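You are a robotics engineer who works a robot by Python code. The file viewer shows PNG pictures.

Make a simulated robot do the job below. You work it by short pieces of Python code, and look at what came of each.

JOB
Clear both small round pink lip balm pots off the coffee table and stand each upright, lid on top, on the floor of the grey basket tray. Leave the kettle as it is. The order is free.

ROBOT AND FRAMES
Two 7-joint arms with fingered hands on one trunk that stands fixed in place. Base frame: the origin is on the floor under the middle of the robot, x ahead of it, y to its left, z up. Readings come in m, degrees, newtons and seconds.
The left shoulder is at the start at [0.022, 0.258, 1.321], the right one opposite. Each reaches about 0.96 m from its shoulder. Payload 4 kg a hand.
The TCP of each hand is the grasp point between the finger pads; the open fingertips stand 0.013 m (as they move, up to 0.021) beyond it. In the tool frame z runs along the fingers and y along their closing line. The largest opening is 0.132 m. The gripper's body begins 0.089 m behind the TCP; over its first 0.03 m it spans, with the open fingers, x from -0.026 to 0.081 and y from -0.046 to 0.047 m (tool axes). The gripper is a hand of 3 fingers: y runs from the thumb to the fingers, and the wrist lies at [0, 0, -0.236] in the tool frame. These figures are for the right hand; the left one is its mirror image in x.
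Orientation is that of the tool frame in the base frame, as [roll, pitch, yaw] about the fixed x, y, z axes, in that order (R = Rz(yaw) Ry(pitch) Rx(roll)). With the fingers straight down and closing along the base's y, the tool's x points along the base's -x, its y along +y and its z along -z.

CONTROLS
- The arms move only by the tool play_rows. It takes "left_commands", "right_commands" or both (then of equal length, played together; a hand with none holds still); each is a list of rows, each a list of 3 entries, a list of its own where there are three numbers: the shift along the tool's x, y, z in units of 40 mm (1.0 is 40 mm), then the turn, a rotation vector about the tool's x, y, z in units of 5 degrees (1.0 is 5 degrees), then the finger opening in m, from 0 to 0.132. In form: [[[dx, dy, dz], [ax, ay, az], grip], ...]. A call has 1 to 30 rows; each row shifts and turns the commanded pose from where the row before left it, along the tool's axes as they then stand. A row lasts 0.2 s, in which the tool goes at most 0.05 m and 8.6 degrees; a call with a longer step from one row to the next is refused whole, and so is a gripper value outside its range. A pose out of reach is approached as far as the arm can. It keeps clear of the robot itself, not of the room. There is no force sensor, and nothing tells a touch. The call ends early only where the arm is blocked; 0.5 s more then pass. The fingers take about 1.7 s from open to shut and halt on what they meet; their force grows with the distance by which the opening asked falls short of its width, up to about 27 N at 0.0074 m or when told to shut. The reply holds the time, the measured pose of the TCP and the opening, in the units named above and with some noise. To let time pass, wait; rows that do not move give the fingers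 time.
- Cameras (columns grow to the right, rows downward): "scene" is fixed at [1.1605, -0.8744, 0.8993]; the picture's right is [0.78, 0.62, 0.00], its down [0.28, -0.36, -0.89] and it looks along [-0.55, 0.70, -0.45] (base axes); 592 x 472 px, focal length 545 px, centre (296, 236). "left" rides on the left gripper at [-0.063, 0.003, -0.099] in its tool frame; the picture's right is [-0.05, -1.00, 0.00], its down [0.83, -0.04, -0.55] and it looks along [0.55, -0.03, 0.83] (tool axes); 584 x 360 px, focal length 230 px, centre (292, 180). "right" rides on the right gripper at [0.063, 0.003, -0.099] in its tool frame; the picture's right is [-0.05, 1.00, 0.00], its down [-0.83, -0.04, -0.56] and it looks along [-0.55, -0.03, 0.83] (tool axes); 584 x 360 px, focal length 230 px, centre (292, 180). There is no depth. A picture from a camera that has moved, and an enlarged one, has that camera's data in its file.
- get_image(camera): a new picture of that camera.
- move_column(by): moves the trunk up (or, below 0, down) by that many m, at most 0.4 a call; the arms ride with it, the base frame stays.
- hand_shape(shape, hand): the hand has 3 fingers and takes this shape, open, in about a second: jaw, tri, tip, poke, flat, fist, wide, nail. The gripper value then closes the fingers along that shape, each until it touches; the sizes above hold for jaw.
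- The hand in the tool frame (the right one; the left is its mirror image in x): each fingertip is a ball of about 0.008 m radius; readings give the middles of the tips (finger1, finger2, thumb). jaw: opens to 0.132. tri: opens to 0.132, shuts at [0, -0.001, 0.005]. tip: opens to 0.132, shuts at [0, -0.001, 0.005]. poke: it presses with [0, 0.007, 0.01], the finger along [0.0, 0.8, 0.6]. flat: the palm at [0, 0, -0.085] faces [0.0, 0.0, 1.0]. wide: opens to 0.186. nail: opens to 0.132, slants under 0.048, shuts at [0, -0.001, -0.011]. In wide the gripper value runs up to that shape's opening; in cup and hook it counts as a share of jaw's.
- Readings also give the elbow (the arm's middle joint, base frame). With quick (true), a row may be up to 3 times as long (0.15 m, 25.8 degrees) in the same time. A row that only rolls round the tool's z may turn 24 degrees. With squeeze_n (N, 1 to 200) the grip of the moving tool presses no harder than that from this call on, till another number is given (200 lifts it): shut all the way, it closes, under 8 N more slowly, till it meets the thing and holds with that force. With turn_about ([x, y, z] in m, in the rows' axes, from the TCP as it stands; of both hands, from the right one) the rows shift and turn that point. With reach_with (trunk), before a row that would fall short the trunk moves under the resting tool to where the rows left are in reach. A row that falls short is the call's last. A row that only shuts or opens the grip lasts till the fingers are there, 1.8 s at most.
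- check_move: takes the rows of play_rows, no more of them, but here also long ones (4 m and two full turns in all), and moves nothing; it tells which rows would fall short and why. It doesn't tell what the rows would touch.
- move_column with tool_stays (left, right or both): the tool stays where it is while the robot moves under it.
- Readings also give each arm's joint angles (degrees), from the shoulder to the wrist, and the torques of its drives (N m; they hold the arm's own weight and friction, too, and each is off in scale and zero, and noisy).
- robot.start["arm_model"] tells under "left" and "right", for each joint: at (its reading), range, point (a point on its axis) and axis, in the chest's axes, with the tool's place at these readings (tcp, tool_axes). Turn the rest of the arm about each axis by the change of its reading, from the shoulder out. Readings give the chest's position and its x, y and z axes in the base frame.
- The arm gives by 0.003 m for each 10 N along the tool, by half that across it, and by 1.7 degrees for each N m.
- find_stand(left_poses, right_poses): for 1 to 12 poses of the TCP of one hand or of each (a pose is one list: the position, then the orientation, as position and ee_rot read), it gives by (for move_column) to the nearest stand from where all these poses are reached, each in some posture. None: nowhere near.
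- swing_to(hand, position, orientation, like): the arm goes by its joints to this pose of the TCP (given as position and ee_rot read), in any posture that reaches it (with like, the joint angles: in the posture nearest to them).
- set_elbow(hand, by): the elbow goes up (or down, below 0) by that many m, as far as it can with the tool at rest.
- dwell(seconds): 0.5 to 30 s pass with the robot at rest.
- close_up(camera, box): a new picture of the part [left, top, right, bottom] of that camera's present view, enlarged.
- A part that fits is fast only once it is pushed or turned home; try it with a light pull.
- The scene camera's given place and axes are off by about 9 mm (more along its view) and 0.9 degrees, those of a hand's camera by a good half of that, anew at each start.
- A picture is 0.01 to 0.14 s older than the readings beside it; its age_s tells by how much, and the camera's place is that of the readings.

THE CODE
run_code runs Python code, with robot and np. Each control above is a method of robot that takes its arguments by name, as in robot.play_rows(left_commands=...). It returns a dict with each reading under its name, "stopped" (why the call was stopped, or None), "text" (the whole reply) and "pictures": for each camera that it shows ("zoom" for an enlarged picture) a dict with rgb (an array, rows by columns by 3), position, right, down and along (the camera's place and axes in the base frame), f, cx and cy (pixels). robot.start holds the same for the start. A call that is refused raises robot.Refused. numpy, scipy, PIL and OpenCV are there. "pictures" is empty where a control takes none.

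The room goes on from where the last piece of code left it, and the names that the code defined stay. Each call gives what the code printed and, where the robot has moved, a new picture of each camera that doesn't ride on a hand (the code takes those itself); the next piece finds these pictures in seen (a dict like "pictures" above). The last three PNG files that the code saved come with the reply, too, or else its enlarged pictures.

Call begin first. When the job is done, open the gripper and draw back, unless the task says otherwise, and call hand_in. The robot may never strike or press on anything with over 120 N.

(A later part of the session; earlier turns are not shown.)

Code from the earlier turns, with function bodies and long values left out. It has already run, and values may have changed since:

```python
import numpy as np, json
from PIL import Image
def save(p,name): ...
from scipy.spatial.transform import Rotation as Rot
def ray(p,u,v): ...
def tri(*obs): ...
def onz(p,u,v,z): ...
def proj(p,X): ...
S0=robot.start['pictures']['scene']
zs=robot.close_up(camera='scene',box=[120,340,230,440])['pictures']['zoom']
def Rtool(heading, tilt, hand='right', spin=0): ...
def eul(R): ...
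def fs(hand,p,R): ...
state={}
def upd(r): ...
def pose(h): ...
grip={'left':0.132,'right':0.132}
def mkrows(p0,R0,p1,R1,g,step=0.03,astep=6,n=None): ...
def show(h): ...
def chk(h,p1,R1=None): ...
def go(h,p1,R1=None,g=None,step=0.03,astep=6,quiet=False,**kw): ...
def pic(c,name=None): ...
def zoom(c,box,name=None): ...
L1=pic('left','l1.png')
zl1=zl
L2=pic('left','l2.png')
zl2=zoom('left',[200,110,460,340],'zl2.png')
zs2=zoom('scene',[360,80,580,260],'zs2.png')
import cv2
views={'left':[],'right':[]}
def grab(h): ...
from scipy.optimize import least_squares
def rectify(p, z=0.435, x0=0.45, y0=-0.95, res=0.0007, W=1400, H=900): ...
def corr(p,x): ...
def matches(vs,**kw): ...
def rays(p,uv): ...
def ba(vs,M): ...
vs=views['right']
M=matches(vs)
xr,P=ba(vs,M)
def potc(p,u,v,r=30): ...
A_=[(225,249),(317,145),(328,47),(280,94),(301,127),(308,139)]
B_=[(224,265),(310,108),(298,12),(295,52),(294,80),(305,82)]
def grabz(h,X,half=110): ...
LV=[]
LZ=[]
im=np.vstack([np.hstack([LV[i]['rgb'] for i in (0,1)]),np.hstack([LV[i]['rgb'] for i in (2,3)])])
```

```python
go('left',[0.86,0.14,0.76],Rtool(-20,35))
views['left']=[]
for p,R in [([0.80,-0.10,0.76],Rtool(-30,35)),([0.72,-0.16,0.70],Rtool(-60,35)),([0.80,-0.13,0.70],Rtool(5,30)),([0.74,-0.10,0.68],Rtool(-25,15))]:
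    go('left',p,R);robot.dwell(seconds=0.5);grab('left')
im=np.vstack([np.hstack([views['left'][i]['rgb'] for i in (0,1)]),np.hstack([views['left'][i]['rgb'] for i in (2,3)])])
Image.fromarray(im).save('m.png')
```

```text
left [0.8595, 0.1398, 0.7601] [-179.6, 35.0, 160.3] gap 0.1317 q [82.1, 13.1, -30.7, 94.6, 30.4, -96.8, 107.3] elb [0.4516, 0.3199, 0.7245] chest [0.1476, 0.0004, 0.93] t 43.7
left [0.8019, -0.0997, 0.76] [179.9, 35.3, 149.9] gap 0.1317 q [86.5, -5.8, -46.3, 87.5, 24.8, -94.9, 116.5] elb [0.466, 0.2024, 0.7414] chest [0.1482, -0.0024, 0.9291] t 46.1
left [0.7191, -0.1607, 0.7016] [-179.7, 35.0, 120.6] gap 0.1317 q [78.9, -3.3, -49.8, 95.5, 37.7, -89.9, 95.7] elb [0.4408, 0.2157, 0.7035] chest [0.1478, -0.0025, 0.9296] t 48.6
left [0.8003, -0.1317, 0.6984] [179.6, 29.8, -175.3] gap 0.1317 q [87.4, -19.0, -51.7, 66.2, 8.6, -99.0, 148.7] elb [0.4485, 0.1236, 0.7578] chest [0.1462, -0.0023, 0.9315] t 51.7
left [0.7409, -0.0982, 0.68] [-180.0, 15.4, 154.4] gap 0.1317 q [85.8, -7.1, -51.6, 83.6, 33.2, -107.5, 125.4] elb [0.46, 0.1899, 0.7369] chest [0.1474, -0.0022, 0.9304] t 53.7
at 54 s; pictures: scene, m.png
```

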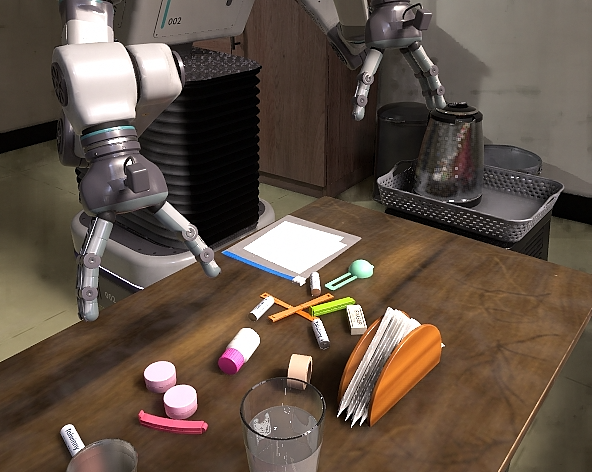

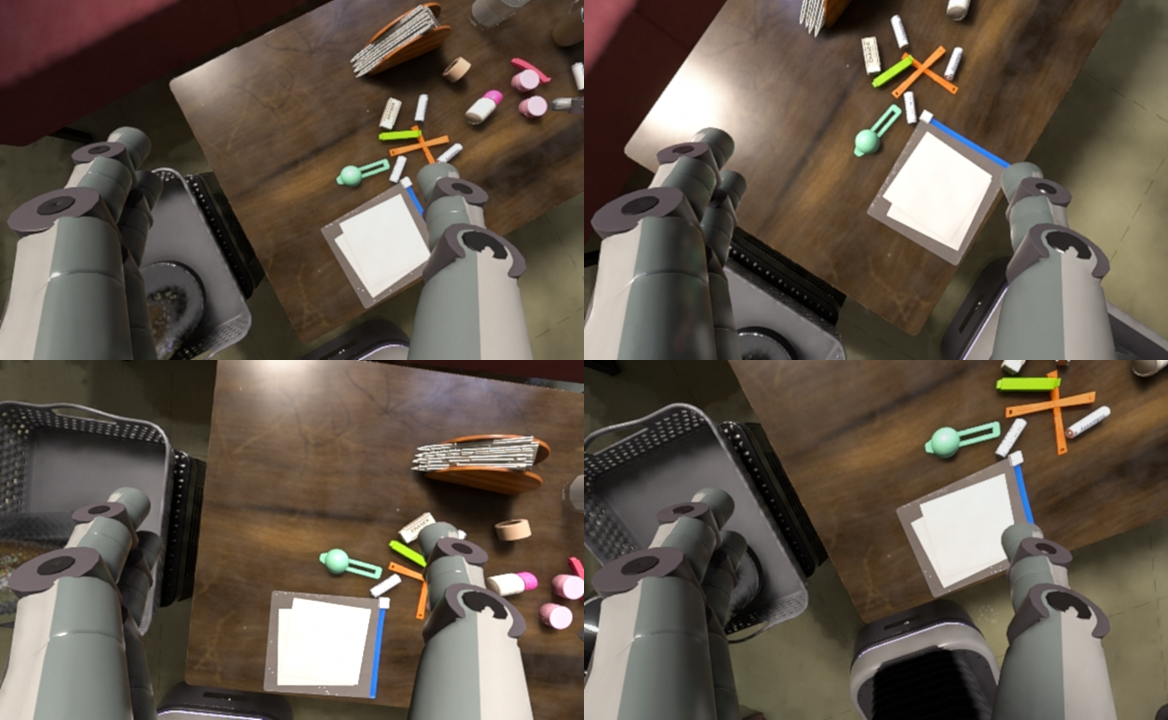

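```python
def ba2(vs,cam,M):
    I=np.array([m[0] for m in M]);J=np.array([m[1] for m in M]);A=np.array([m[2] for m in M]);B=np.array([m[3] for m in M])
    def cp(x,k): return corr(vs[k],x[6*cam[k]:6*cam[k]+6]+x[12+6*k:18+6*k])
    def geo(x):
        o1=np.zeros((len(M),3));o2=o1.copy();d1=o1.copy();d2=o1.copy()
        for k,p in enumerate(vs):
            q=cp(x,k)
            o1[I==k]=q['position'];o2[J==k]=q['position']
            d1[I==k]=rays(q,A[I==k]);d2[J==k]=rays(q,B[J==k])
        return o1,o2,d1,d2
    def res(x):
        o1,o2,d1,d2=geo(x)
        n=np.cross(d1,d2);n/=np.linalg.norm(n,axis=1)[:,None]
        e=((o2-o1)*n).sum(1)/0.0007
        e=np.sign(e)*np.sqrt(2*np.log1p(e*e/2))
        pr=np.r_[(x[:12].reshape(2,6)/np.array([.007]*3+[.003]*3)).ravel(),(x[12:].reshape(-1,6)/np.array([.003]*3+[.001]*3)).ravel()]
        return np.r_[e,pr]
    s=least_squares(res,np.zeros(12+6*len(vs)),x_scale=0.003,max_nfev=40)
    sd=np.sqrt(np.diag(np.linalg.inv(s.jac.T@s.jac)))
    for c in (0,1): print('rot deg',np.degrees(s.x[6*c:6*c+3]).round(2),'t',s.x[6*c+3:6*c+6].round(4),'sd',np.degrees(sd[6*c:6*c+3]).round(2),sd[6*c+3:6*c+6].round(4))
    print('med',np.median(abs(s.fun[:len(M)])),'before',np.median(abs(res(s.x*0)[:len(M)])))
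    o1,o2,d1,d2=geo(s.x)
    n=np.cross(d1,d2);t=(np.cross(o2-o1,d2)*n).sum(1)/(n*n).sum(1)
    return s.x,o1+d1*t[:,None],[cp(s.x,k) for k in range(len(vs))]
allv=views['right']+views['left']+[LV[1],LV[0],L1,L2]
cam=[0]*6+[1]*8
M=matches(allv,y0=-0.85,W=1700)
xx,P,CV=ba2(allv,cam,M)
mount={'right':xx[:6],'left':xx[6:12]}
print(np.percentile(P[:,2],[5,15,25,50,75,95]))
for nm,L in (('A',A_),('B',B_)):
    cs=[potc(allv[i],*L[i]) for i in range(6)]
    print(nm,tri(*[(CV[i],cs[i][0],cs[i][1]) for i in range(6)]))
print('bag corners',tri((CV[6],321,229),(CV[7],283,211),(CV[8],272,231),(CV[9],312,147)),tri((CV[6],369,307),(CV[7],372,264),(CV[8],264,331),(CV[9],354,238)))
print('table corners',tri((CV[6],169,81),(CV[7],40,150),(CV[10],321,52),(CV[11],445,62)),tri((CV[6],303,342),(CV[7],331,335),(CV[8],186,322),(CV[9],282,263)))
```

```text
(0, 1, 2) (0, 2, 1) (0, 3, 1) (0, 4, 2) (0, 5, 2) (0, 6, 0) (0, 7, 5) (0, 8, 4) (0, 9, 2) (0, 10, 0) (0, 11, 0) (0, 12, 1) (0, 13, 0) (1, 2, 45) (1, 3, 34) (1, 4, 65) (1, 5, 56) (1, 6, 13) (1, 7, 19) (1, 8, 16) (1, 9, 12) (1, 10, 6) (1, 11, 1) (1, 12, 6) (1, 13, 6) (2, 3, 28) (2, 4, 12) (2, 5, 26) (2, 6, 9) (2, 7, 14) (2, 8, 8) (2, 9, 9) (2, 10, 3) (2, 11, 3) (2, 12, 4) (2, 13, 2) (3, 4, 23) (3, 5, 61) (3, 6, 4) (3, 7, 8) (3, 8, 6) (3, 9, 13) (3, 10, 2) (3, 11, 0) (3, 12, 5) (3, 13, 1) (4, 5, 96) (4, 6, 14) (4, 7, 12) (4, 8, 9) (4, 9, 13) (4, 10, 6) (4, 11, 1) (4, 12, 2) (4, 13, 3) (5, 6, 9) (5, 7, 15) (5, 8, 5) (5, 9, 6) (5, 10, 7) (5, 11, 0) (5, 12, 5) (5, 13, 2) (6, 7, 73) (6, 8, 87) (6, 9, 73) (6, 10, 40) (6, 11, 7) (6, 12, 28) (6, 13, 21) (7, 8, 74) (7, 9, 79) (7, 10, 30) (7, 11, 2) (7, 12, 20) (7, 13, 13) (8, 9, 89) (8, 10, 36) (8, 11, 6) (8, 12, 29) (8, 13, 23) (9, 10, 25) (9, 11, 5) (9, 12, 19) (9, 13, 10) (10, 11, 21) (10, 12, 36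) (10, 13, 46) (11, 12, 10) (11, 13, 21) (12, 13, 35) 
rot deg [-0.13  0.24 -0.24] t [-0.0029 -0.0002 -0.0053] sd [0.14 0.12 0.12] [0.0009 0.001  0.0016]
rot deg [ 0.3  -0.19  0.07] t [ 0.0036 -0.0021  0.0053] sd [0.13 0.1  0.11] [0.0011 0.0011 0.0016]
med 0.44454140407083326 before 1.6460745087135924
[0.43028811 0.43620684 0.43754846 0.43989907 0.44572521 0.45515741]
A (array([ 0.716 , -0.5881,  0.4528]), [0.0013, 0.0004, 0.0004, 0.0009, 0.0003, 0.0])
B (array([ 0.767 , -0.6001,  0.4525]), [0.0021, 0.0004, 0.0019, 0.0011, 0.0003, 0.0004])
bag corners (array([ 0.7002, -0.1211,  0.4412]), [0.0011, 0.0019, 0.0024, 0.0025]) (array([ 0.5452, -0.1294,  0.465 ]), [0.0016, 0.0008, 0.0033, 0.0012])
table corners (array([1.0818, 0.0055, 0.4294]), [0.0015, 0.0014, 0.0026, 0.0022]) (array([0.5261, 0.0054, 0.4346]), [0.0022, 0.0007, 0.0005, 0.0015])
at 54 s; pictures: none, as the robot has not moved
```

```python
from PIL import ImageDraw
def C(h,p): return corr(p,mount[h])
LZc=[C('left',p) for p in LZ]
def topmap(p,z,x0=0.58,y0=0.02,res=0.0007,W=480,H=540):
    im,_=rectify(p,z=z,x0=x0,y0=y0,res=res,W=W,H=H)
    im=np.clip((im/255.)**0.7*255,0,255).astype(np.uint8)
    I=Image.fromarray(im);d=ImageDraw.Draw(I)
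    for x in np.arange(np.ceil(x0*20)/20,x0+H*res,0.05):
        d.line([(0,(x-x0)/res),(W,(x-x0)/res)],fill=(0,160,0));d.text((2,(x-x0)/res),'%.2f'%x)
    for y in np.arange(np.ceil(y0*20)/20,y0+W*res,0.05):
        d.line([((y-y0)/res,0),((y-y0)/res,H)],fill=(0,160,0));d.text(((y-y0)/res,2),'%.2f'%y)
    return np.array(I)
ims=[topmap(p,0.42) for p in LZc]+[topmap(CV[8],0.42),topmap(CV[6],0.42)]
Image.fromarray(np.vstack([np.hstack(ims[:3]),np.hstack(ims[3:])])).save('m.png')
```

```text
at 54 s; pictures: m.png
```

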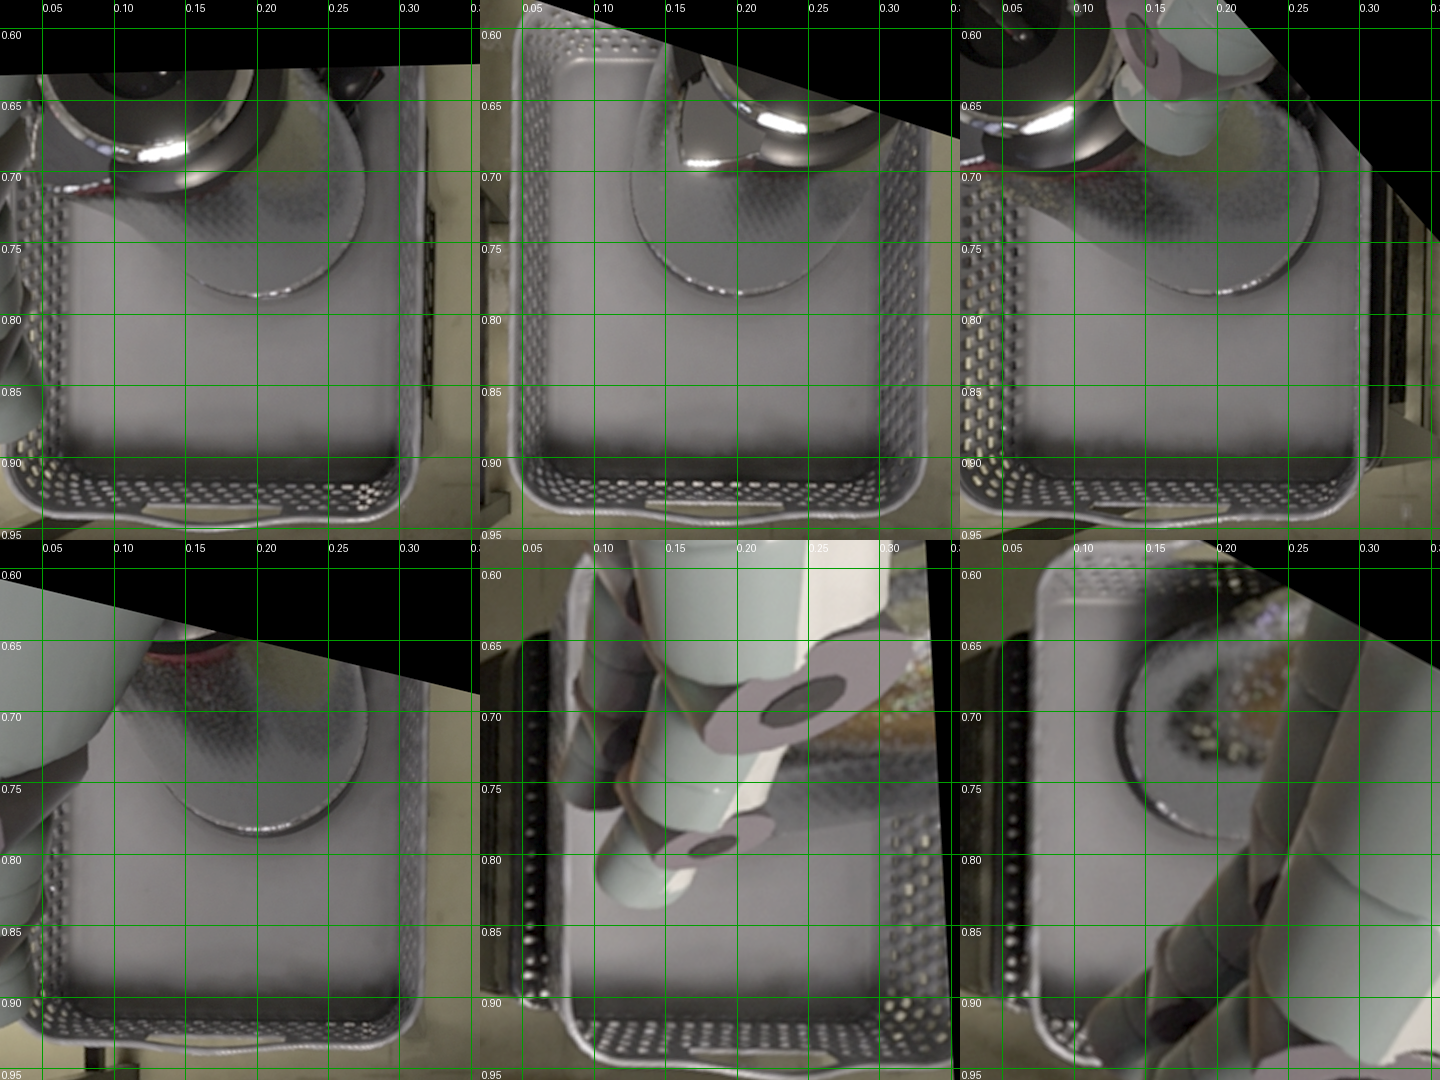

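```python
print('handle',tri((C('left',zl1),283,268),(C('left',zl2),232,330)),'knob',tri((C('left',zl1),383,163),(C('left',zl2),340,243),(C('left',LV[0]),380,311),(C('left',LV[2]),508,156)))
print('spout',tri((C('left',zl1),430,122),(C('left',zl2),383,186),(LZc[0],403,285),(LZc[1],343,289),(LZc[2],488,142)))
AM=robot.start['arm_model']
def fk(h,q,chest=None):
    m=AM[h];cp,ca=chest if chest else (np.array(state['chest position']),np.array(state['chest axes']).T)
    R=np.eye(3);t=np.zeros(3);pts=[];ax=[]
    for i in range(7):
        a=np.array(m['axis'][i]);a/=np.linalg.norm(a);p=np.array(m['point'][i])
        pts.append(R@p+t);ax.append(R@a)
        Ri=Rot.from_rotvec(a*np.radians(q[i]-m['at'][i])).as_matrix()
        t=R@(p-Ri@p)+t;R=R@Ri
    tcp=R@np.array(m['tcp'])+t;T=R@np.array(m['tool_axes']).T
    return ca@tcp+cp,ca@T,np.array(pts)@ca.T+cp,np.array(ax)@ca.T
for h in ('left','right'):
    a=fk(h,state[h+'_joint angles']);print(h,a[0].round(4),state[h+'_position'],a[2].round(3).tolist(),a[3][5].round(2))
def ik(h,p,R,q0,ez=None):
    lo,hi=np.array(AM[h]['range']).T;Rm=R.as_matrix()
    def f(q):
        t,T,pts,ax=fk(h,q)
        e=np.r_[(t-p)*1000,Rot.from_matrix(Rm.T@T).as_rotvec()*300]
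        return np.r_[e,(q-q0)*0.003] if ez is None else np.r_[e,(q-q0)*0.001,(pts[3][2]-ez)*3]
    s=least_squares(f,np.clip(q0,lo+3,hi-3),bounds=(lo+2,hi-2),max_nfev=60)
    return s.x,np.linalg.norm(s.fun[:6])
def seg(a,b,n): return np.linspace(a,b,n)
def spheres(h,q,gap=0.05):
    t,T,pts,ax=fk(h,q);s=1 if h=='right' else -1;L=[]
    def add(P,r,n): L.extend([(p,r,n) for p in P])
    w=lambda P:(np.array(P)*[s,1,1])@T.T+t
    y=gap/2+0.008
    for x in(-.012,.012): add(w(seg([x,y,0.005],[x,0.036,-0.04],4)),0.011,'f');add(w(seg([x,0.036,-0.04],[x,0.034,-0.09],4)),0.013,'f')
    add(w(seg([0,-y,0.005],[0,-0.036,-0.04],4)),0.011,'f');add(w(seg([0,-0.036,-0.04],[0,-0.034,-0.09],4)),0.013,'f')
    add(w([[0,yy,-0.112] for yy in(-.022,0,.022)]),0.03,'body')
    add(w([[0.04,0,-0.115]]),0.025,'cam');add(w([[0.066,0,-0.105]]),0.02,'cam')
    add(w(seg([0,0,-0.13],[0,0,-0.19],4)),0.038,'wr')
    W=w([0,0,-0.236]);a=ax[5]*SG[h]
    add([W-a*0.012,W,W+a*0.012],0.052,'hous')
    add([W+a*0.075],0.04,'brk')
    E=pts[3];mid=W+(E-W)*0.45
    add(seg(W+a*0.075,mid+a*0.03,8),0.04,'brk');add(seg(mid,E,6),0.055,'fore')
    return L
a=fk('right',state['right_joint angles']);SG={'right':np.sign(a[3][5][1])}
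a=fk('left',state['left_joint angles']);SG['left']=-np.sign(a[3][5][1]);print(SG)
OB=[]
for z in np.arange(0.42,0.62,0.008):
    r=0.077+(0.054-0.077)*(z-0.42)/0.19
    OB+=[[0.711+r*np.cos(a),0.2+r*np.sin(a),z,0] for a in np.linspace(0,6.283,50)]
for r,z in[(0.045,0.628),(0.03,0.632),(0.02,0.642),(0.005,0.642)]: OB+=[[0.711+r*np.cos(a),0.2+r*np.sin(a),z,0] for a in np.linspace(0,6.283,30)]
OB+=[[*p,0] for p in seg([0.745,0.165,0.58],[0.758,0.152,0.622],6)]
for dz in(0,):
    OB+=[[*p,0] for p in seg([0.68,0.235,0.64],[0.625,0.29,0.635],10)]+[[*p,0] for p in seg([0.625,0.295,0.635],[0.625,0.295,0.48],14)]
for a,b in[([0.61,0.063,0.483],[0.93,0.063,0.483]),([0.61,0.305,0.483],[0.93,0.305,0.483]),([0.922,0.063,0.483],[0.922,0.305,0.483]),([0.925,0.14,0.497],[0.925,0.23,0.497])]:
    OB+=[[*p,1] for p in seg(a,b,60)]
OB=np.array(OB)
def clear(h,q,gap=0.05):
    L=spheres(h,q,gap);Pn=np.array([l[0] for l in L]);r=np.array([l[1] for l in L])
    D=np.linalg.norm(Pn[:,None]-OB[None,:,:3],axis=2)-r[:,None];out=[]
    for k in(0,1):
        d=D[:,OB[:,3]==k].min(1);i=d.argmin();out+=[round(float(d[i]),3),L[i][2]]
    return out
q0=np.array([70,25,-20,60,40,-80,80.])
for tgt in([0.85,0.24,0.432],[0.85,0.19,0.432],[0.85,0.14,0.432]):
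    print(tgt)
    for hd in(0,-30,-50,-70):
        for tl in(10,17,25):
            q,e=ik('left',np.array(tgt),Rtool(hd,tl),q0)
            if e<3: print(' ',hd,tl,q.round(0),clear('left',q))
```

```text
handle (array([0.6264, 0.2823, 0.56  ]), [0.0002, 0.0002]) knob (array([0.7149, 0.2013, 0.6231]), [0.0008, 0.0016, 0.0026, 0.0017])
spout (array([0.7631, 0.1531, 0.6034]), [0.0019, 0.0003, 0.0024, 0.0009, 0.0018])
left [ 0.7386 -0.0964  0.6827] [0.7409, -0.0982, 0.68] [[0.18, 0.185, 0.912], [0.18, 0.258, 0.912], [0.263, 0.246, 0.853], [0.465, 0.192, 0.735], [0.533, 0.097, 0.775], [0.682, -0.069, 0.91], [0.695, -0.076, 0.857]] [-0.85 -0.5  -0.15]
right [ 0.7    -0.5681  0.5629] [0.7009, -0.5709, 0.5588] [[0.181, -0.184, 0.911], [0.181, -0.258, 0.911], [0.207, -0.293, 0.819], [0.297, -0.382, 0.616], [0.409, -0.421, 0.65], [0.604, -0.541, 0.777], [0.626, -0.547, 0.727]] [-0.26 -0.96  0.  ]
{'right': np.float64(-1.0), 'left': np.float64(1.0)}
[0.85, 0.24, 0.432]
  0 10 [ 74.   9. -34.  55.  25. -81. 111.] [-0.017, 'fore', 0.017, 'f']
  0 17 [ 69.  13. -34.  64.  22. -77. 114.] [-0.031, 'brk', 0.017, 'f']
  0 25 [ 64.  17. -37.  72.  20. -70. 119.] [-0.036, 'hous', 0.017, 'f']
  -30 10 [ 77.  14. -39.  55.  37. -79.  82.] [-0.01, 'fore', 0.011, 'f']
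  -30 17 [ 71.  16. -35.  64.  36. -75.  81.] [-0.024, 'fore', 0.007, 'f']
  -30 25 [ 65.  19. -32.  71.  35. -69.  81.] [-0.027, 'brk', 0.005, 'f']
  -50 10 [ 79.  13. -39.  52.  41. -80.  59.] [-0.003, 'fore', 0.013, 'f']
  -50 17 [ 74.  16. -34.  58.  42. -77.  58.] [-0.014, 'fore', 0.008, 'f']
  -50 25 [ 69.  18. -30.  64.  45. -72.  55.] [-0.012, 'fore', 0.002, 'f']
  -70 10 [ 82.  12. -40.  46.  46. -81.  37.] [0.006, 'fore', 0.02, 'f']
  -70 17 [ 79.  14. -35.  49.  48. -79.  34.] [0.002, 'fore', 0.014, 'f']
  -70 25 [ 77.  17. -32.  52.  55. -76.  30.] [0.003, 'fore', 0.004, 'f']
[0.85, 0.19, 0.432]
  0 10 [ 77.   8. -41.  54.  28. -80. 117.] [-0.01, 'brk', 0.037, 'cam']
  0 17 [ 71.  10. -39.  63.  22. -76. 119.] [-0.017, 'brk', 0.049, 'cam']
  0 25 [ 67.  15. -44.  71.  19. -70. 125.] [-0.038, 'hous', 0.063, 'cam']
  -30 10 [ 79.  12. -46.  55.  40. -78.  87.] [-0.01, 'fore', 0.038, 'f']
  -30 17 [ 72.  13. -39.  63.  34. -75.  86.] [-0.021, 'brk', 0.042, 'f']
  -30 25 [ 66.  16. -36.  70.  33. -68.  86.] [-0.032, 'brk', 0.047, 'f']
  -50 10 [ 81.  11. -45.  52.  43. -79.  65.] [-0.008, 'fore', 0.029, 'f']
  -50 17 [ 75.  14. -40.  59.  43. -75.  63.] [-0.019, 'fore', 0.033, 'f']
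  -50 25 [ 70.  16. -34.  65.  44. -71.  60.] [-0.032, 'fore', 0.036, 'f']
  -70 10 [ 84.  10. -45.  46.  47. -79.  42.] [-0.002, 'fore', 0.025, 'f']
  -70 17 [ 80.  11. -38.  50.  48. -78.  38.] [-0.01, 'fore', 0.026, 'f']
  -70 25 [ 77.  14. -35.  54.  54. -75.  35.] [-0.015, 'fore', 0.028, 'f']
[0.85, 0.14, 0.432]
  0 10 [ 79.   4. -46.  51.  30. -79. 122.] [0.001, 'fore', 0.029, 'f']
  0 17 [ 72.   5. -42.  60.  20. -76. 123.] [-0.008, 'hous', 0.029, 'f']
  0 25 [ 69.  11. -48.  68.  18. -70. 130.] [-0.025, 'hous', 0.029, 'f']
  -30 10 [ 81.   8. -52.  53.  41. -77.  92.] [0.001, 'fore', 0.038, 'f']
  -30 17 [ 75.  11. -46.  62.  36. -73.  92.] [-0.006, 'hous', 0.04, 'f']
  -30 25 [ 68.  13. -42.  69.  32. -67.  92.] [-0.033, 'hous', 0.043, 'f']
  -50 10 [ 83.   8. -51.  50.  45. -77.  69.] [-0.001, 'fore', 0.029, 'f']
  -50 17 [ 77.  11. -46.  58.  44. -73.  68.] [-0.012, 'fore', 0.033, 'f']
  -50 25 [ 72.  13. -40.  64.  44. -69.  66.] [-0.023, 'fore', 0.036, 'f']
  -70 10 [ 86.   6. -51.  44.  49. -77.  46.] [0.002, 'fore', 0.025, 'f']
  -70 17 [ 82.   9. -46.  50.  51. -75.  44.] [-0.01, 'fore', 0.026, 'f']
  -70 25 [ 78.  11. -40.  54.  54. -73.  40.] [-0.023, 'fore', 0.028, 'f']
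at 54 s; pictures: none, as the robot has not moved
```

```python
def unz(z,u,v):
    d=z['along']+z['right']*(u-z['cx'])/z['f']+z['down']*(v-z['cy'])/z['f'];return proj(S0,z['position']+d)
sc=tri((CV[6],350,176),(CV[7],283,143),(CV[8],336,202),(CV[9],360,82))[0];print('scoop',sc)
PTS=[([0.716,-0.5881,0.4528],unz(zs,224,148)),([0.767,-0.6001,0.4525],unz(zs,320,265)),([0.7149,0.2013,0.6231],unz(zs2,265,63)),([0.5261,0.0054,0.434],(327,196)),(sc,(362,269)),([0.7631,0.1531,0.6034],unz(zs2,304,93))]
tL=pose('left');tR=pose('right')
PTS+=[(tL[0]+tL[1].apply([0,-0.0749,0.0043]),(358,113)),(tR[0]+tR[1].apply([0,-0.0753,0.0036]),(214,270))]
def f(x):
    q=corr(S0,x);r=[]
    for X,uv in PTS:
        d=np.array(X)-q['position'];z=d@q['along']
        r+=[296+q['f']*(d@q['right'])/z-uv[0],236+q['f']*(d@q['down'])/z-uv[1]]
    return np.r_[np.array(r)/1.5,x[:3]/0.016,x[3:]/0.01]
s=least_squares(f,np.zeros(6),x_scale=0.01);print(np.degrees(s.x[:3]),s.x[3:],(s.fun[:-6]*1.5).round(1))
mount['scene']=s.x
zc=C('scene',zs2)
I=Image.fromarray(zs2['rgb']).resize((1184,944),Image.LANCZOS);d=ImageDraw.Draw(I)
for p in OB:
    u,v=proj(zc,p[:3])*2;d.ellipse([u-1,v-1,u+1,v+1],fill=(0,255,0) if p[3] else (255,255,0))
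I.save('m.png')
```

```text
scoop [ 0.7602 -0.2158  0.441 ]
[-0.22077845 -0.92777787  0.31134104] [0.00361049 0.00670251 0.00162077] [ 0.7  0.6  0.6  0.8  1.2 -2.3 -0.1 -1.2  0.4 -1.8 -2.1  4.7  1.  -0.2
 -1.8 -0.6]
at 54 s; pictures: m.png
```

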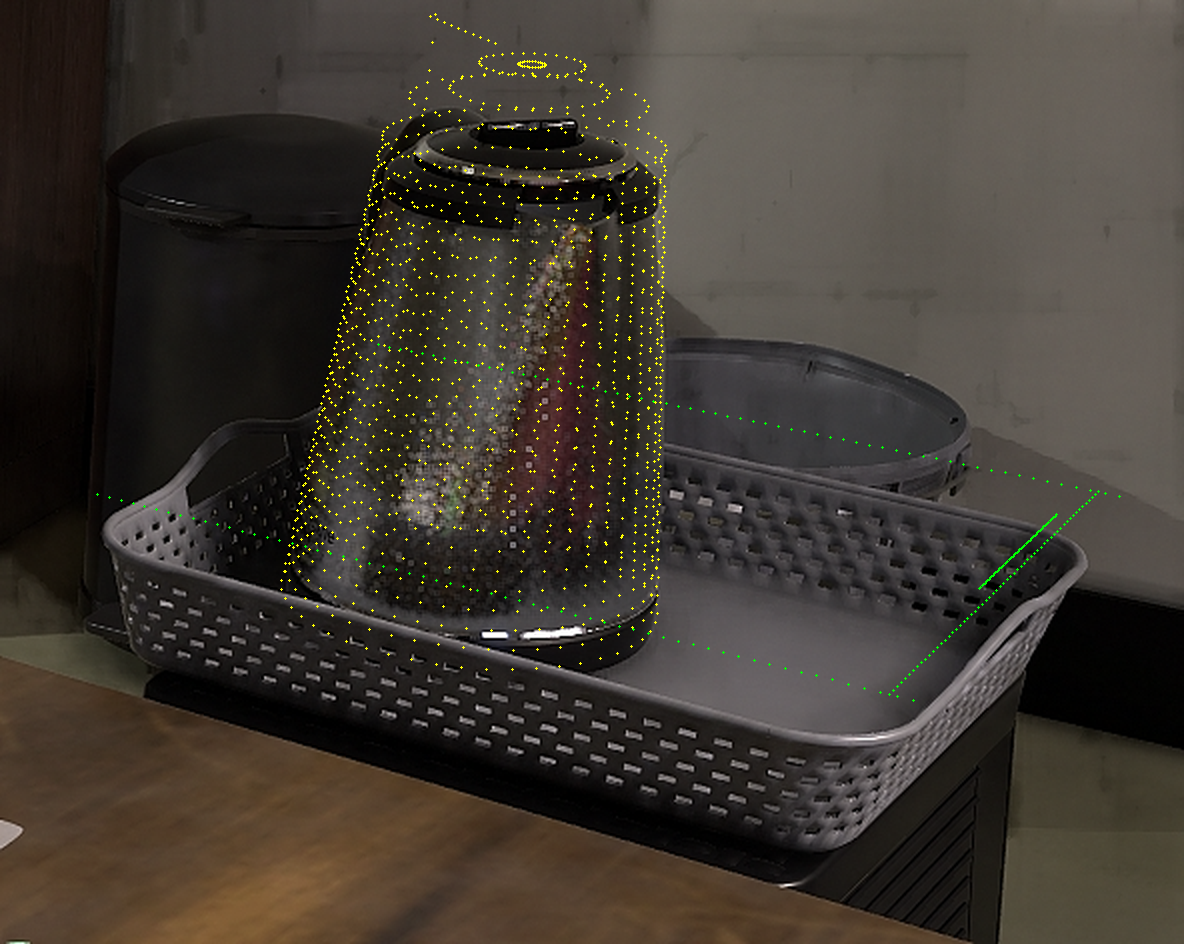

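```python
OB=[]
for z in np.arange(0.41,0.596,0.008):
    r=0.077+(0.056-0.077)*(z-0.41)/0.185
    OB+=[[0.712+r*np.cos(a),0.2+r*np.sin(a),z,0] for a in np.linspace(0,6.283,50)]
for r,z in[(0.045,0.608),(0.03,0.614),(0.02,0.624),(0.005,0.624)]: OB+=[[0.712+r*np.cos(a),0.2+r*np.sin(a),z,0] for a in np.linspace(0,6.283,30)]
OB+=[[*p,0] for p in seg([0.752,0.16,0.57],[0.764,0.152,0.604],6)]
OB+=[[*p,0] for p in seg([0.68,0.235,0.612],[0.635,0.28,0.605],10)]+[[*p,0] for p in seg([0.622,0.29,0.59],[0.622,0.29,0.47],14)]
for a,b in[([0.60,0.058,0.464],[0.92,0.058,0.464]),([0.60,0.31,0.464],[0.92,0.31,0.464]),([0.925,0.06,0.464],[0.925,0.31,0.464]),([0.928,0.14,0.478],[0.928,0.23,0.478])]:
    OB+=[[*p,1] for p in seg(a,b,60)]
OB=np.array(OB)
ZF=0.405
for h,q0,hds,tls,tg in [('left',np.array([70,25,-20,60,40,-80,80.]),(60,30,0,-30,-60,-90),(0,6,12,20),([0.85,0.25],[0.85,0.19],[0.85,0.12])),('right',np.array([80,0,30,40,0,-60,90.]),(30,50,70),(20,28,36),([0.85,0.11],[0.85,0.16]))]:
  for t in tg:
    print(h,t);tgt=np.array(t+[ZF+0.012]);res_=[]
    for hd in hds:
        for tl in tls:
            R=Rtool(hd,tl,spin=180 if h=='right' else 0)
            q,e=ik(h,tgt,R,q0)
            if e>3: continue
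            for ez in (0.72,0.78,0.84):
                q2,e=ik(h,tgt,R,q+np.array([0,1,1,0,0,0,0])*(15 if h=='left' else 0),ez)
                a=fk(h,q2)
                if abs(a[0]-tgt).max()<0.002:
                    c=clear(h,q2);res_.append((min(c[0],c[2]+0.01),hd,tl,q2.round(0).tolist(),a[2][3].round(2).tolist(),c))
    for r in sorted(res_,key=lambda r:-r[0])[:7]: print('  ',r[1:])
```

```text
left [0.85, 0.25]
   (-90, 12, [89.0, 8.0, -42.0, 28.0, 51.0, -77.0, 8.0], [0.48, 0.29, 0.75], [0.028, 'f', 0.024, 'f'])
   (-90, 12, [92.0, 12.0, -59.0, 31.0, 67.0, -75.0, 12.0], [0.48, 0.31, 0.76], [0.028, 'f', 0.024, 'f'])
   (-90, 12, [94.0, 14.0, -68.0, 33.0, 76.0, -72.0, 13.0], [0.48, 0.31, 0.77], [0.028, 'f', 0.024, 'f'])
   (-90, 6, [93.0, 13.0, -70.0, 35.0, 70.0, -74.0, 18.0], [0.48, 0.31, 0.77], [0.027, 'brk', 0.026, 'f'])
   (-90, 20, [97.0, 11.0, -71.0, 20.0, 90.0, -71.0, 2.0], [0.49, 0.29, 0.78], [0.027, 'f', 0.017, 'f'])
   (-90, 20, [97.0, 11.0, -71.0, 20.0, 90.0, -71.0, 2.0], [0.49, 0.29, 0.78], [0.027, 'f', 0.017, 'f'])
   (-90, 20, [97.0, 11.0, -72.0, 20.0, 90.0, -71.0, 2.0], [0.49, 0.29, 0.78], [0.027, 'f', 0.017, 'f'])
left [0.85, 0.19]
   (0, 0, [96.0, 6.0, -80.0, 32.0, 71.0, -73.0, 117.0], [0.49, 0.26, 0.77], [0.024, 'brk', 0.026, 'cam'])
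   (-30, 0, [96.0, 6.0, -81.0, 32.0, 72.0, -73.0, 87.0], [0.49, 0.26, 0.77], [0.024, 'brk', 0.029, 'cam'])
   (-60, 0, [96.0, 6.0, -80.0, 32.0, 71.0, -73.0, 57.0], [0.49, 0.26, 0.77], [0.024, 'brk', 0.026, 'f'])
   (30, 0, [92.0, 3.0, -64.0, 29.0, 56.0, -76.0, 143.0], [0.49, 0.25, 0.76], [0.023, 'brk', 0.029, 'cam'])
   (30, 0, [93.0, 4.0, -68.0, 30.0, 59.0, -75.0, 144.0], [0.49, 0.25, 0.76], [0.023, 'brk', 0.029, 'cam'])
   (0, 0, [94.0, 5.0, -73.0, 31.0, 64.0, -74.0, 115.0], [0.49, 0.26, 0.77], [0.023, 'brk', 0.026, 'cam'])
   (-30, 0, [94.0, 5.0, -73.0, 31.0, 64.0, -74.0, 85.0], [0.49, 0.26, 0.77], [0.023, 'brk', 0.029, 'cam'])
left [0.85, 0.12]
   (-90, 6, [100.0, -4.0, -93.0, 20.0, 90.0, -67.0, 23.0], [0.49, 0.21, 0.79], [0.036, 'fore', 0.027, 'f'])
   (-90, 6, [100.0, -4.0, -93.0, 20.0, 90.0, -67.0, 23.0], [0.49, 0.21, 0.79], [0.036, 'fore', 0.027, 'f'])
   (-90, 6, [100.0, -4.0, -93.0, 20.0, 90.0, -67.0, 23.0], [0.49, 0.21, 0.79], [0.036, 'fore', 0.027, 'f'])
   (-90, 12, [98.0, 1.0, -85.0, 25.0, 87.0, -67.0, 21.0], [0.5, 0.23, 0.78], [0.03, 'fore', 0.026, 'f'])
   (-90, 12, [95.0, -2.0, -68.0, 22.0, 72.0, -70.0, 19.0], [0.49, 0.22, 0.78], [0.027, 'fore', 0.026, 'f'])
   (-90, 12, [96.0, -1.0, -69.0, 22.0, 73.0, -70.0, 19.0], [0.49, 0.22, 0.78], [0.027, 'fore', 0.026, 'f'])
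   (30, 6, [86.0, -5.0, -48.0, 31.0, 30.0, -77.0, 149.0], [0.47, 0.2, 0.74], [0.026, 'fore', 0.017, 'f'])
right [0.85, 0.11]
   (50, 36, [74.0, -18.0, -30.0, 37.0, 21.0, -49.0, 67.0], [0.42, -0.14, 0.7], [0.042, 'f', -0.004, 'f'])
   (50, 36, [74.0, -20.0, -26.0, 37.0, 19.0, -49.0, 66.0], [0.42, -0.13, 0.7], [0.042, 'f', -0.004, 'f'])
   (50, 36, [74.0, -21.0, -23.0, 36.0, 17.0, -50.0, 64.0], [0.42, -0.13, 0.7], [0.042, 'f', -0.004, 'f'])
   (30, 36, [76.0, -10.0, -61.0, 44.0, 20.0, -45.0, 114.0], [0.42, -0.17, 0.69], [0.022, 'brk', -0.006, 'f'])
   (30, 36, [79.0, -7.0, -71.0, 46.0, 27.0, -44.0, 120.0], [0.44, -0.19, 0.7], [0.028, 'brk', -0.006, 'f'])
   (30, 36, [80.0, -7.0, -72.0, 46.0, 28.0, -44.0, 121.0], [0.44, -0.19, 0.7], [0.029, 'brk', -0.006, 'f'])
   (30, 28, [81.0, -17.0, -58.0, 32.0, 26.0, -50.0, 107.0], [0.44, -0.13, 0.72], [0.003, 'brk', -0.009, 'f'])
right [0.85, 0.16]
   (50, 36, [90.0, -19.0, -82.0, 22.0, 68.0, -34.0, 80.0], [0.45, -0.12, 0.76], [0.001, 'brk', 0.024, 'f'])
   (50, 36, [90.0, -21.0, -78.0, 19.0, 66.0, -35.0, 77.0], [0.45, -0.11, 0.76], [0.0, 'brk', 0.024, 'f'])
   (50, 36, [90.0, -21.0, -78.0, 19.0, 66.0, -35.0, 77.0], [0.45, -0.11, 0.76], [0.0, 'brk', 0.024, 'f'])
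   (30, 36, [88.0, -17.0, -90.0, 30.0, 42.0, -36.0, 126.0], [0.45, -0.13, 0.74], [-0.011, 'brk', 0.032, 'f'])
   (30, 36, [87.0, -17.0, -89.0, 30.0, 42.0, -36.0, 126.0], [0.44, -0.13, 0.74], [-0.011, 'brk', 0.032, 'f'])
   (30, 36, [83.0, -20.0, -72.0, 26.0, 29.0, -38.0, 118.0], [0.43, -0.11, 0.73], [-0.019, 'brk', 0.032, 'f'])
at 54 s; pictures: none, as the robot has not moved
```

```python
go('left',[0.76,0.05,0.78],Rtool(-25,25))
go('left',[0.78,0.28,0.78],Rtool(-20,35))
zA=zoom('right',[190,20,420,162]);zAc=C('right',zA)
Image.fromarray(np.hstack([topmap(zAc,z,x0=0.66,y0=-0.70,res=0.0004,W=600,H=450) for z in (0.445,0.453)])).save('m.png')
zoom('scene',[135,352,205,428],'zs.png')
```

```text
left [0.758, 0.0498, 0.7802] [179.9, 24.9, 155.2] gap 0.1317 q [92.5, 18.2, -48.1, 105.9, 49.7, -106.7, 127.2] elb [0.4753, 0.3427, 0.7754] chest [0.1482, -0.0012, 0.9302] t 55.9
left [0.7802, 0.28, 0.7797] [179.8, 34.9, 159.6] gap 0.1317 q [79.5, 48.6, -32.5, 115.6, 57.8, -89.8, 114.2] elb [0.374, 0.5033, 0.7747] chest [0.1474, 0.0006, 0.9299] t 58.5
at 59 s; pictures: scene, m.png, zs.png
```

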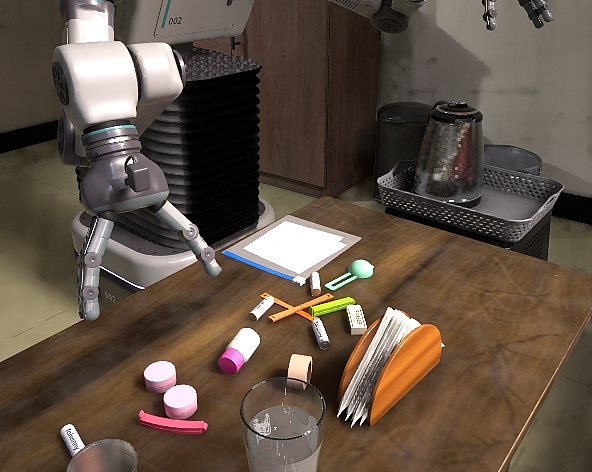

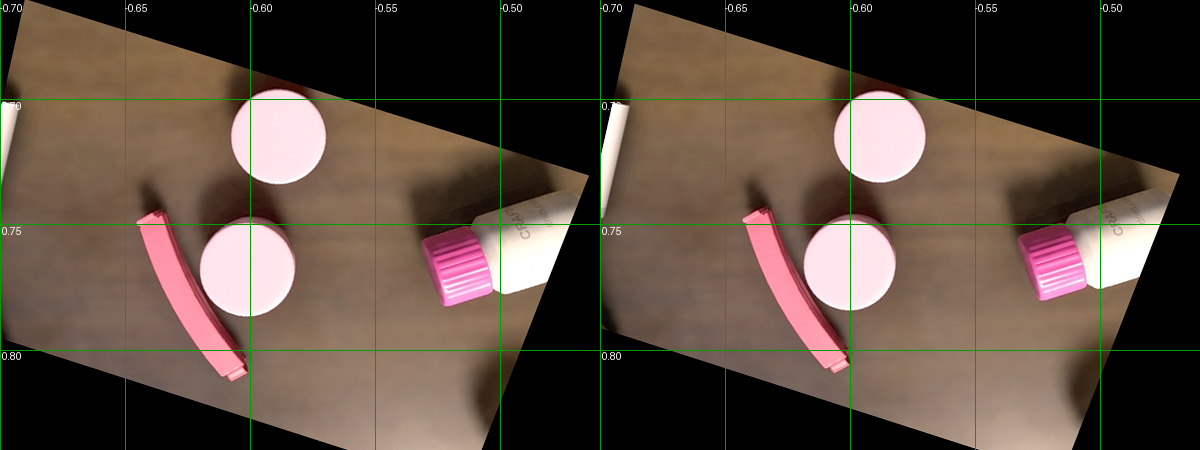

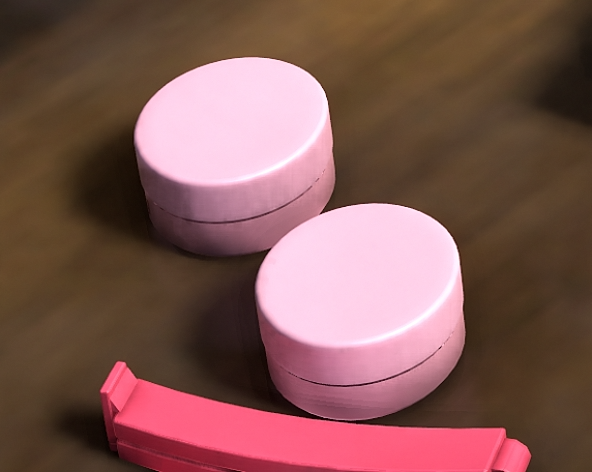

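```python
def setgrip(h,g,n=1,**kw):
    grip[h]=g
    r=upd(robot.play_rows(**{h+'_commands':[[[0,0,0],[0,0,0],g]]*n},**kw))
    print(h,'gap',state[h+'_finger_gap'],state[h+'_fingertips'],r['stopped'])
for g in (0.06,0.05,0.036,0.028,0.056): setgrip('right',g)
print('cup1',onz(CV[1],389,25,0.53),tri((CV[1],389,25),(CV[3],416,3)))
print('cup2',tri((CV[1],482,50),(CV[3],502,86),(CV[4],530,12)))
Sc=C('scene',S0)
print('glass',[onz(Sc,283,409,z) for z in (0.53,0.55,0.57)],onz(CV[1],270,22,0.434),'cup1',[onz(Sc,102,460,z) for z in (0.51,0.53)])
go('right',[0.712,-0.587,0.51],Rtool(-13,12,spin=180))
p=pic('right','r.png');zoom('right',[200,70,400,230],'zr.png')
```

```text
right gap 0.0587 [[0.0125, 0.0373, 0.005], [-0.0118, 0.0376, 0.0047], [-0.0005, -0.0391, 0.0046]] None
right gap 0.0503 [[0.0117, 0.0319, 0.0053], [-0.0118, 0.0314, 0.0053], [-0.0008, -0.0339, 0.0043]] None
right gap 0.0358 [[0.0114, 0.0248, 0.0056], [-0.012, 0.025, 0.0052], [0.0006, -0.0256, 0.0041]] None
right gap 0.0235 [[0.0115, 0.0169, 0.004], [-0.0124, 0.0171, 0.0042], [0.0003, -0.017, 0.0024]] None
right gap 0.0555 [[0.0116, 0.0352, 0.0045], [-0.0117, 0.0346, 0.0052], [0.0005, -0.0368, 0.0034]] None
cup1 [ 0.7938 -0.6961  0.53  ] (array([ 0.8102, -0.7172,  0.4933]), [0.0023, 0.0023])
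cup2 (array([ 0.7385, -0.8118,  0.4894]), [0.0016, 0.0008, 0.0009])
glass [array([ 0.921 , -0.6006,  0.53  ]), array([ 0.9345, -0.6157,  0.55  ]), array([ 0.9479, -0.6307,  0.57  ])] [ 0.9164 -0.5975  0.434 ] cup1 [array([ 0.8244, -0.7274,  0.51  ]), array([ 0.8422, -0.735 ,  0.53  ])]
right [0.7124, -0.5868, 0.5106] [-179.6, -12.1, -13.3] gap 0.0555 q [55.8, 24.0, 12.7, 80.3, 17.6, -98.0, 87.1] elb [0.3363, -0.4033, 0.6501] chest [0.1478, 0.0004, 0.9298] t 65.8
at 66 s; pictures: scene, r.png, zr.png
```

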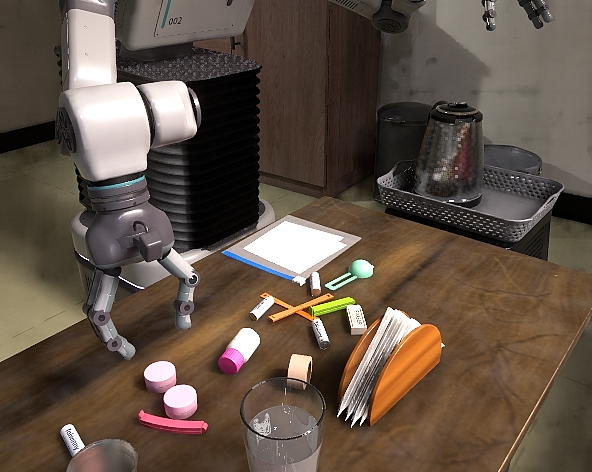

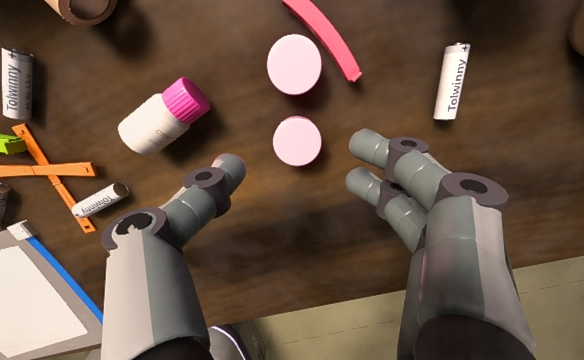

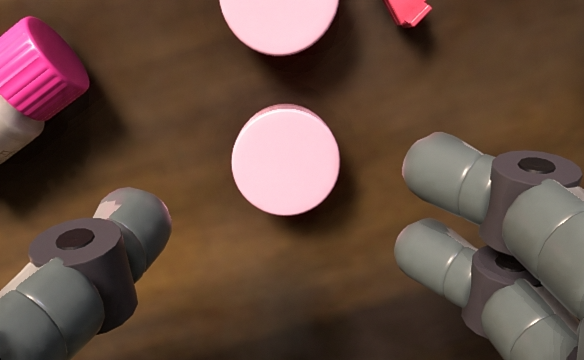

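```python
zf=zoom('scene',[60,190,230,380],'zs.png');zfc=C('scene',zf);pc=C('right',p)
t,R=pose('right')
def totool(X): return R.inv().apply(np.array(X)-t).round(4)
for nm,a,b in [('thumb distal',(205,177),(180,305)),('thumb mid',(133,223),(190,281)),('f1 distal',(408,144),(103,318)),('f1 mid',(473,186),(103,279))]:
    X,e=tri((pc,*a),(Sc,*b));print(nm,totool(X),e)
for ft in state['right_fingertips']: print(proj(pc,t+R.apply(ft)),proj(zfc,t+R.apply(ft)))
print('potA',onz(pc,*potc(p,297,141)[:2],0.453),'potB',onz(pc,*potc(p,294,63)[:2],0.453))
```

```text
thumb distal [ 0.016  -0.0347 -0.0254] [0.0023, 0.0023]
thumb mid [ 0.0151 -0.0519 -0.0489] [0.0015, 0.0015]
f1 distal [ 0.0262  0.0458 -0.0397] [0.0112, 0.0112]
f1 mid [ 0.0347  0.0388 -0.0794] [0.0127, 0.0127]
[365.1 144.4] [254.2 401. ]
[360.6 183.9] [233.9 383.6]
[229.2 171.9] [390.  327.4]
potA [ 0.7166 -0.5884  0.453 ] potB [ 0.7676 -0.6006  0.453 ]
at 66 s; pictures: zs.png
```

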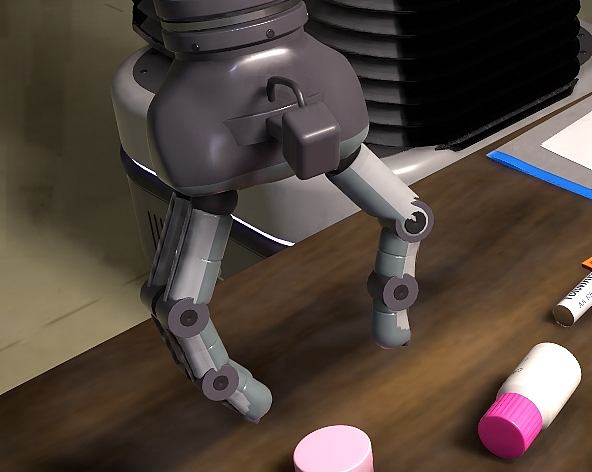

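```python
for nm,a,b in [('thumb distal',(205,177),(401,292)),('thumb mid',(133,223),(417,221)),('f1 distal',(408,144),(220,382)),('f1 mid',(473,186),(188,317))]:
    X,e=tri((pc,*a),(zfc,*b));print(nm,totool(X),e)
def hand_pts(gap):
    y=gap/2+0.008
    return y
def spheres(h,q,gap=0.05):
    t,T,pts,ax=fk(h,q);s=1 if h=='right' else -1;L=[]
    def add(P,r,n): L.extend([(p,r,n) for p in P])
    w=lambda P:(np.array(P)*[s,1,1])@T.T+t
    y=gap/2+0.008
    for x,sg in((-.012,1),(.012,1),(0,-1)):
        add(w(seg([x,sg*y,0.005],[x,sg*(y+0.012),-0.016],3)),0.011,'f')
        add(w(seg([x,sg*(y+0.012),-0.016],[x,sg*(y*0.6+0.036),-0.043],3)),0.013,'f')
        add(w(seg([x,sg*(y*0.6+0.036),-0.043],[x,sg*0.03,-0.09],4)),0.014,'f')
    add(w([[0,yy,-0.112] for yy in(-.022,0,.022)]),0.03,'body')
    add(w([[0.04,0,-0.115]]),0.025,'cam');add(w([[0.066,0,-0.105]]),0.02,'cam')
    add(w(seg([0,0,-0.13],[0,0,-0.19],4)),0.038,'wr')
    W=w([0,0,-0.236]);a=ax[5]*SG[h]
    add([W-a*0.012,W,W+a*0.012],0.052,'hous')
    add([W+a*0.075],0.04,'brk')
    E=pts[3];mid=W+(E-W)*0.45
    add(seg(W+a*0.075,mid+a*0.03,8),0.04,'brk');add(seg(mid,E,6),0.055,'fore')
    return L
def ik(h,p,R,q0,j3=None):
    lo,hi=np.array(AM[h]['range']).T;Rm=R.as_matrix();q=np.array(q0,float)
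    if j3 is not None:q[2]=j3
    for it in range(60):
        t,T,pts,ax=fk(h,q)
        e=np.r_[p-t,Rot.from_matrix(Rm@T.T).as_rotvec()*0.3]
        if np.linalg.norm(e)<1e-4:break
        J=np.vstack([np.cross(ax,t-pts).T,ax.T*0.3])
        if j3 is not None:J[:,2]=0
        dq=np.degrees(J.T@np.linalg.solve(J@J.T+1e-4*np.eye(6),e));dq*=min(1,15/abs(dq).max())
        q=np.clip(q+dq,lo+2,hi-2)
    return q,np.linalg.norm(e)*1000
q0=np.array([80,15,-40,45,40,-80,80.])
for t_ in ([0.85,0.245],[0.85,0.20],[0.85,0.16],[0.85,0.125],[0.83,0.125],[0.83,0.25]):
    print(t_);tgt=np.array(t_+[ZF+0.015]);res_=[]
    for hd in (30,15,0,-15,-30,-45,-60,-90):
        for tl in (0,6,12):
            for j3 in (-40,-70,-100):
                q,e=ik('left',tgt,Rtool(hd,tl),q0+np.array([0,0,0,0,-j3-40,0,hd+30]),j3)
                if e<1:
                    c=clear('left',q,0.05);res_.append((min(c[0],c[2]+0.008),hd,tl,q.round(0).tolist(),fk('left',q)[2][3].round(2).tolist(),c))
    for r in sorted(res_,key=lambda r:-r[0])[:6]: print('  ',r[1:])
```

```text
thumb distal [ 0.0099 -0.0421 -0.0157] [0.0004, 0.0004]
thumb mid [ 0.012  -0.0566 -0.047 ] [0.0006, 0.0006]
f1 distal [ 0.0201  0.049  -0.0127] [0.0005, 0.0005]
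f1 mid [ 0.0212  0.0547 -0.0462] [0.0006, 0.0006]
[0.85, 0.245]
   (-90, 12, [88.0, 8.0, -40.0, 31.0, 49.0, -79.0, 10.0], [0.48, 0.29, 0.75], [0.014, 'f', 0.005, 'f'])
   (-90, 12, [94.0, 15.0, -70.0, 36.0, 77.0, -72.0, 16.0], [0.48, 0.32, 0.77], [0.014, 'f', 0.005, 'f'])
   (-90, 12, [103.0, 16.0, -100.0, 36.0, 104.0, -64.0, 15.0], [0.5, 0.32, 0.8], [0.014, 'f', 0.005, 'f'])
   (-45, 0, [87.0, 4.0, -40.0, 30.0, 35.0, -81.0, 61.0], [0.48, 0.26, 0.74], [0.014, 'f', 0.003, 'f'])
   (-45, 0, [93.0, 12.0, -70.0, 37.0, 63.0, -76.0, 68.0], [0.48, 0.3, 0.76], [0.014, 'f', 0.003, 'f'])
   (-45, 0, [103.0, 14.0, -100.0, 39.0, 90.0, -67.0, 72.0], [0.5, 0.31, 0.8], [0.014, 'f', 0.003, 'f'])
[0.85, 0.2]
   (15, 0, [102.0, 9.0, -100.0, 36.0, 89.0, -68.0, 134.0], [0.5, 0.28, 0.8], [0.028, 'brk', 0.029, 'cam'])
   (0, 0, [102.0, 9.0, -100.0, 36.0, 89.0, -68.0, 119.0], [0.5, 0.28, 0.8], [0.028, 'brk', 0.029, 'cam'])
   (-15, 0, [102.0, 9.0, -100.0, 36.0, 89.0, -68.0, 104.0], [0.5, 0.28, 0.8], [0.028, 'brk', 0.029, 'cam'])
   (-30, 0, [102.0, 9.0, -100.0, 36.0, 89.0, -68.0, 89.0], [0.5, 0.28, 0.8], [0.028, 'brk', 0.023, 'f'])
   (30, 0, [102.0, 9.0, -100.0, 36.0, 89.0, -68.0, 149.0], [0.5, 0.28, 0.8], [0.023, 'f', 0.032, 'cam'])
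   (30, 0, [89.0, -1.0, -40.0, 26.0, 33.0, -79.0, 138.0], [0.48, 0.23, 0.75], [0.021, 'fore', 0.032, 'cam'])
[0.85, 0.16]
   (0, 0, [102.0, 3.0, -100.0, 30.0, 89.0, -68.0, 119.0], [0.5, 0.25, 0.79], [0.039, 'f', 0.029, 'cam'])
   (-15, 0, [102.0, 3.0, -100.0, 30.0, 89.0, -68.0, 104.0], [0.5, 0.25, 0.79], [0.039, 'brk', 0.029, 'cam'])
   (-30, 0, [102.0, 3.0, -100.0, 30.0, 89.0, -68.0, 89.0], [0.5, 0.25, 0.79], [0.039, 'brk', 0.023, 'f'])
   (0, 0, [94.0, -0.0, -70.0, 26.0, 61.0, -75.0, 116.0], [0.49, 0.23, 0.77], [0.028, 'fore', 0.029, 'cam'])
   (-15, 0, [94.0, -0.0, -70.0, 26.0, 61.0, -75.0, 101.0], [0.49, 0.23, 0.77], [0.028, 'fore', 0.029, 'cam'])
   (-30, 0, [94.0, -0.0, -70.0, 26.0, 61.0, -75.0, 86.0], [0.49, 0.23, 0.77], [0.028, 'fore', 0.023, 'f'])
[0.85, 0.125]
   (-45, 6, [102.0, 8.0, -100.0, 44.0, 87.0, -62.0, 83.0], [0.5, 0.28, 0.8], [0.03, 'hous', 0.016, 'f'])
   (-45, 6, [91.0, 6.0, -70.0, 42.0, 59.0, -72.0, 78.0], [0.48, 0.27, 0.75], [0.021, 'fore', 0.016, 'f'])
   (-60, 12, [90.0, 11.0, -70.0, 48.0, 64.0, -68.0, 63.0], [0.48, 0.3, 0.74], [0.019, 'brk', 0.011, 'f'])
   (-60, 12, [103.0, 13.0, -100.0, 50.0, 90.0, -57.0, 67.0], [0.5, 0.31, 0.8], [0.021, 'hous', 0.011, 'f'])
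   (-60, 6, [86.0, -4.0, -40.0, 32.0, 34.0, -77.0, 53.0], [0.47, 0.22, 0.74], [0.017, 'fore', 0.009, 'f'])
   (-60, 6, [92.0, 5.0, -70.0, 38.0, 62.0, -72.0, 61.0], [0.48, 0.26, 0.75], [0.022, 'fore', 0.009, 'f'])
[0.83, 0.125]
   (-60, 0, [102.0, 7.0, -100.0, 44.0, 85.0, -68.0, 69.0], [0.5, 0.27, 0.8], [0.033, 'wr', 0.025, 'f'])
   (-45, 0, [91.0, 4.0, -70.0, 41.0, 57.0, -78.0, 80.0], [0.48, 0.26, 0.75], [0.022, 'fore', 0.014, 'f'])
   (-45, 0, [102.0, 7.0, -100.0, 44.0, 85.0, -68.0, 84.0], [0.5, 0.27, 0.8], [0.033, 'wr', 0.014, 'f'])
   (-60, 0, [91.0, 4.0, -70.0, 41.0, 57.0, -78.0, 65.0], [0.48, 0.26, 0.75], [0.022, 'fore', 0.025, 'f'])
   (-45, 0, [84.0, -5.0, -40.0, 35.0, 29.0, -83.0, 71.0], [0.47, 0.21, 0.73], [0.02, 'fore', 0.014, 'f'])
   (-60, 0, [84.0, -5.0, -40.0, 35.0, 29.0, -83.0, 56.0], [0.47, 0.21, 0.73], [0.02, 'fore', 0.025, 'f'])
[0.83, 0.25]
   (-90, 12, [81.0, 14.0, -40.0, 47.0, 50.0, -83.0, 15.0], [0.45, 0.32, 0.71], [0.001, 'f', 0.024, 'f'])
   (-90, 12, [91.0, 23.0, -70.0, 50.0, 75.0, -73.0, 22.0], [0.47, 0.37, 0.76], [0.001, 'f', 0.024, 'f'])
   (-90, 12, [104.0, 24.0, -100.0, 50.0, 100.0, -62.0, 23.0], [0.49, 0.37, 0.81], [0.001, 'f', 0.024, 'f'])
   (30, 0, [81.0, 10.0, -40.0, 46.0, 35.0, -86.0, 140.0], [0.45, 0.3, 0.71], [0.003, 'brk', -0.008, 'f'])
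   (30, 0, [90.0, 19.0, -70.0, 50.0, 62.0, -78.0, 149.0], [0.47, 0.34, 0.75], [0.009, 'brk', -0.008, 'f'])
   (30, 0, [103.0, 21.0, -100.0, 52.0, 86.0, -67.0, 153.0], [0.49, 0.36, 0.8], [0.016, 'brk', -0.008, 'f'])
at 66 s; pictures: none, as the robot has not moved
```

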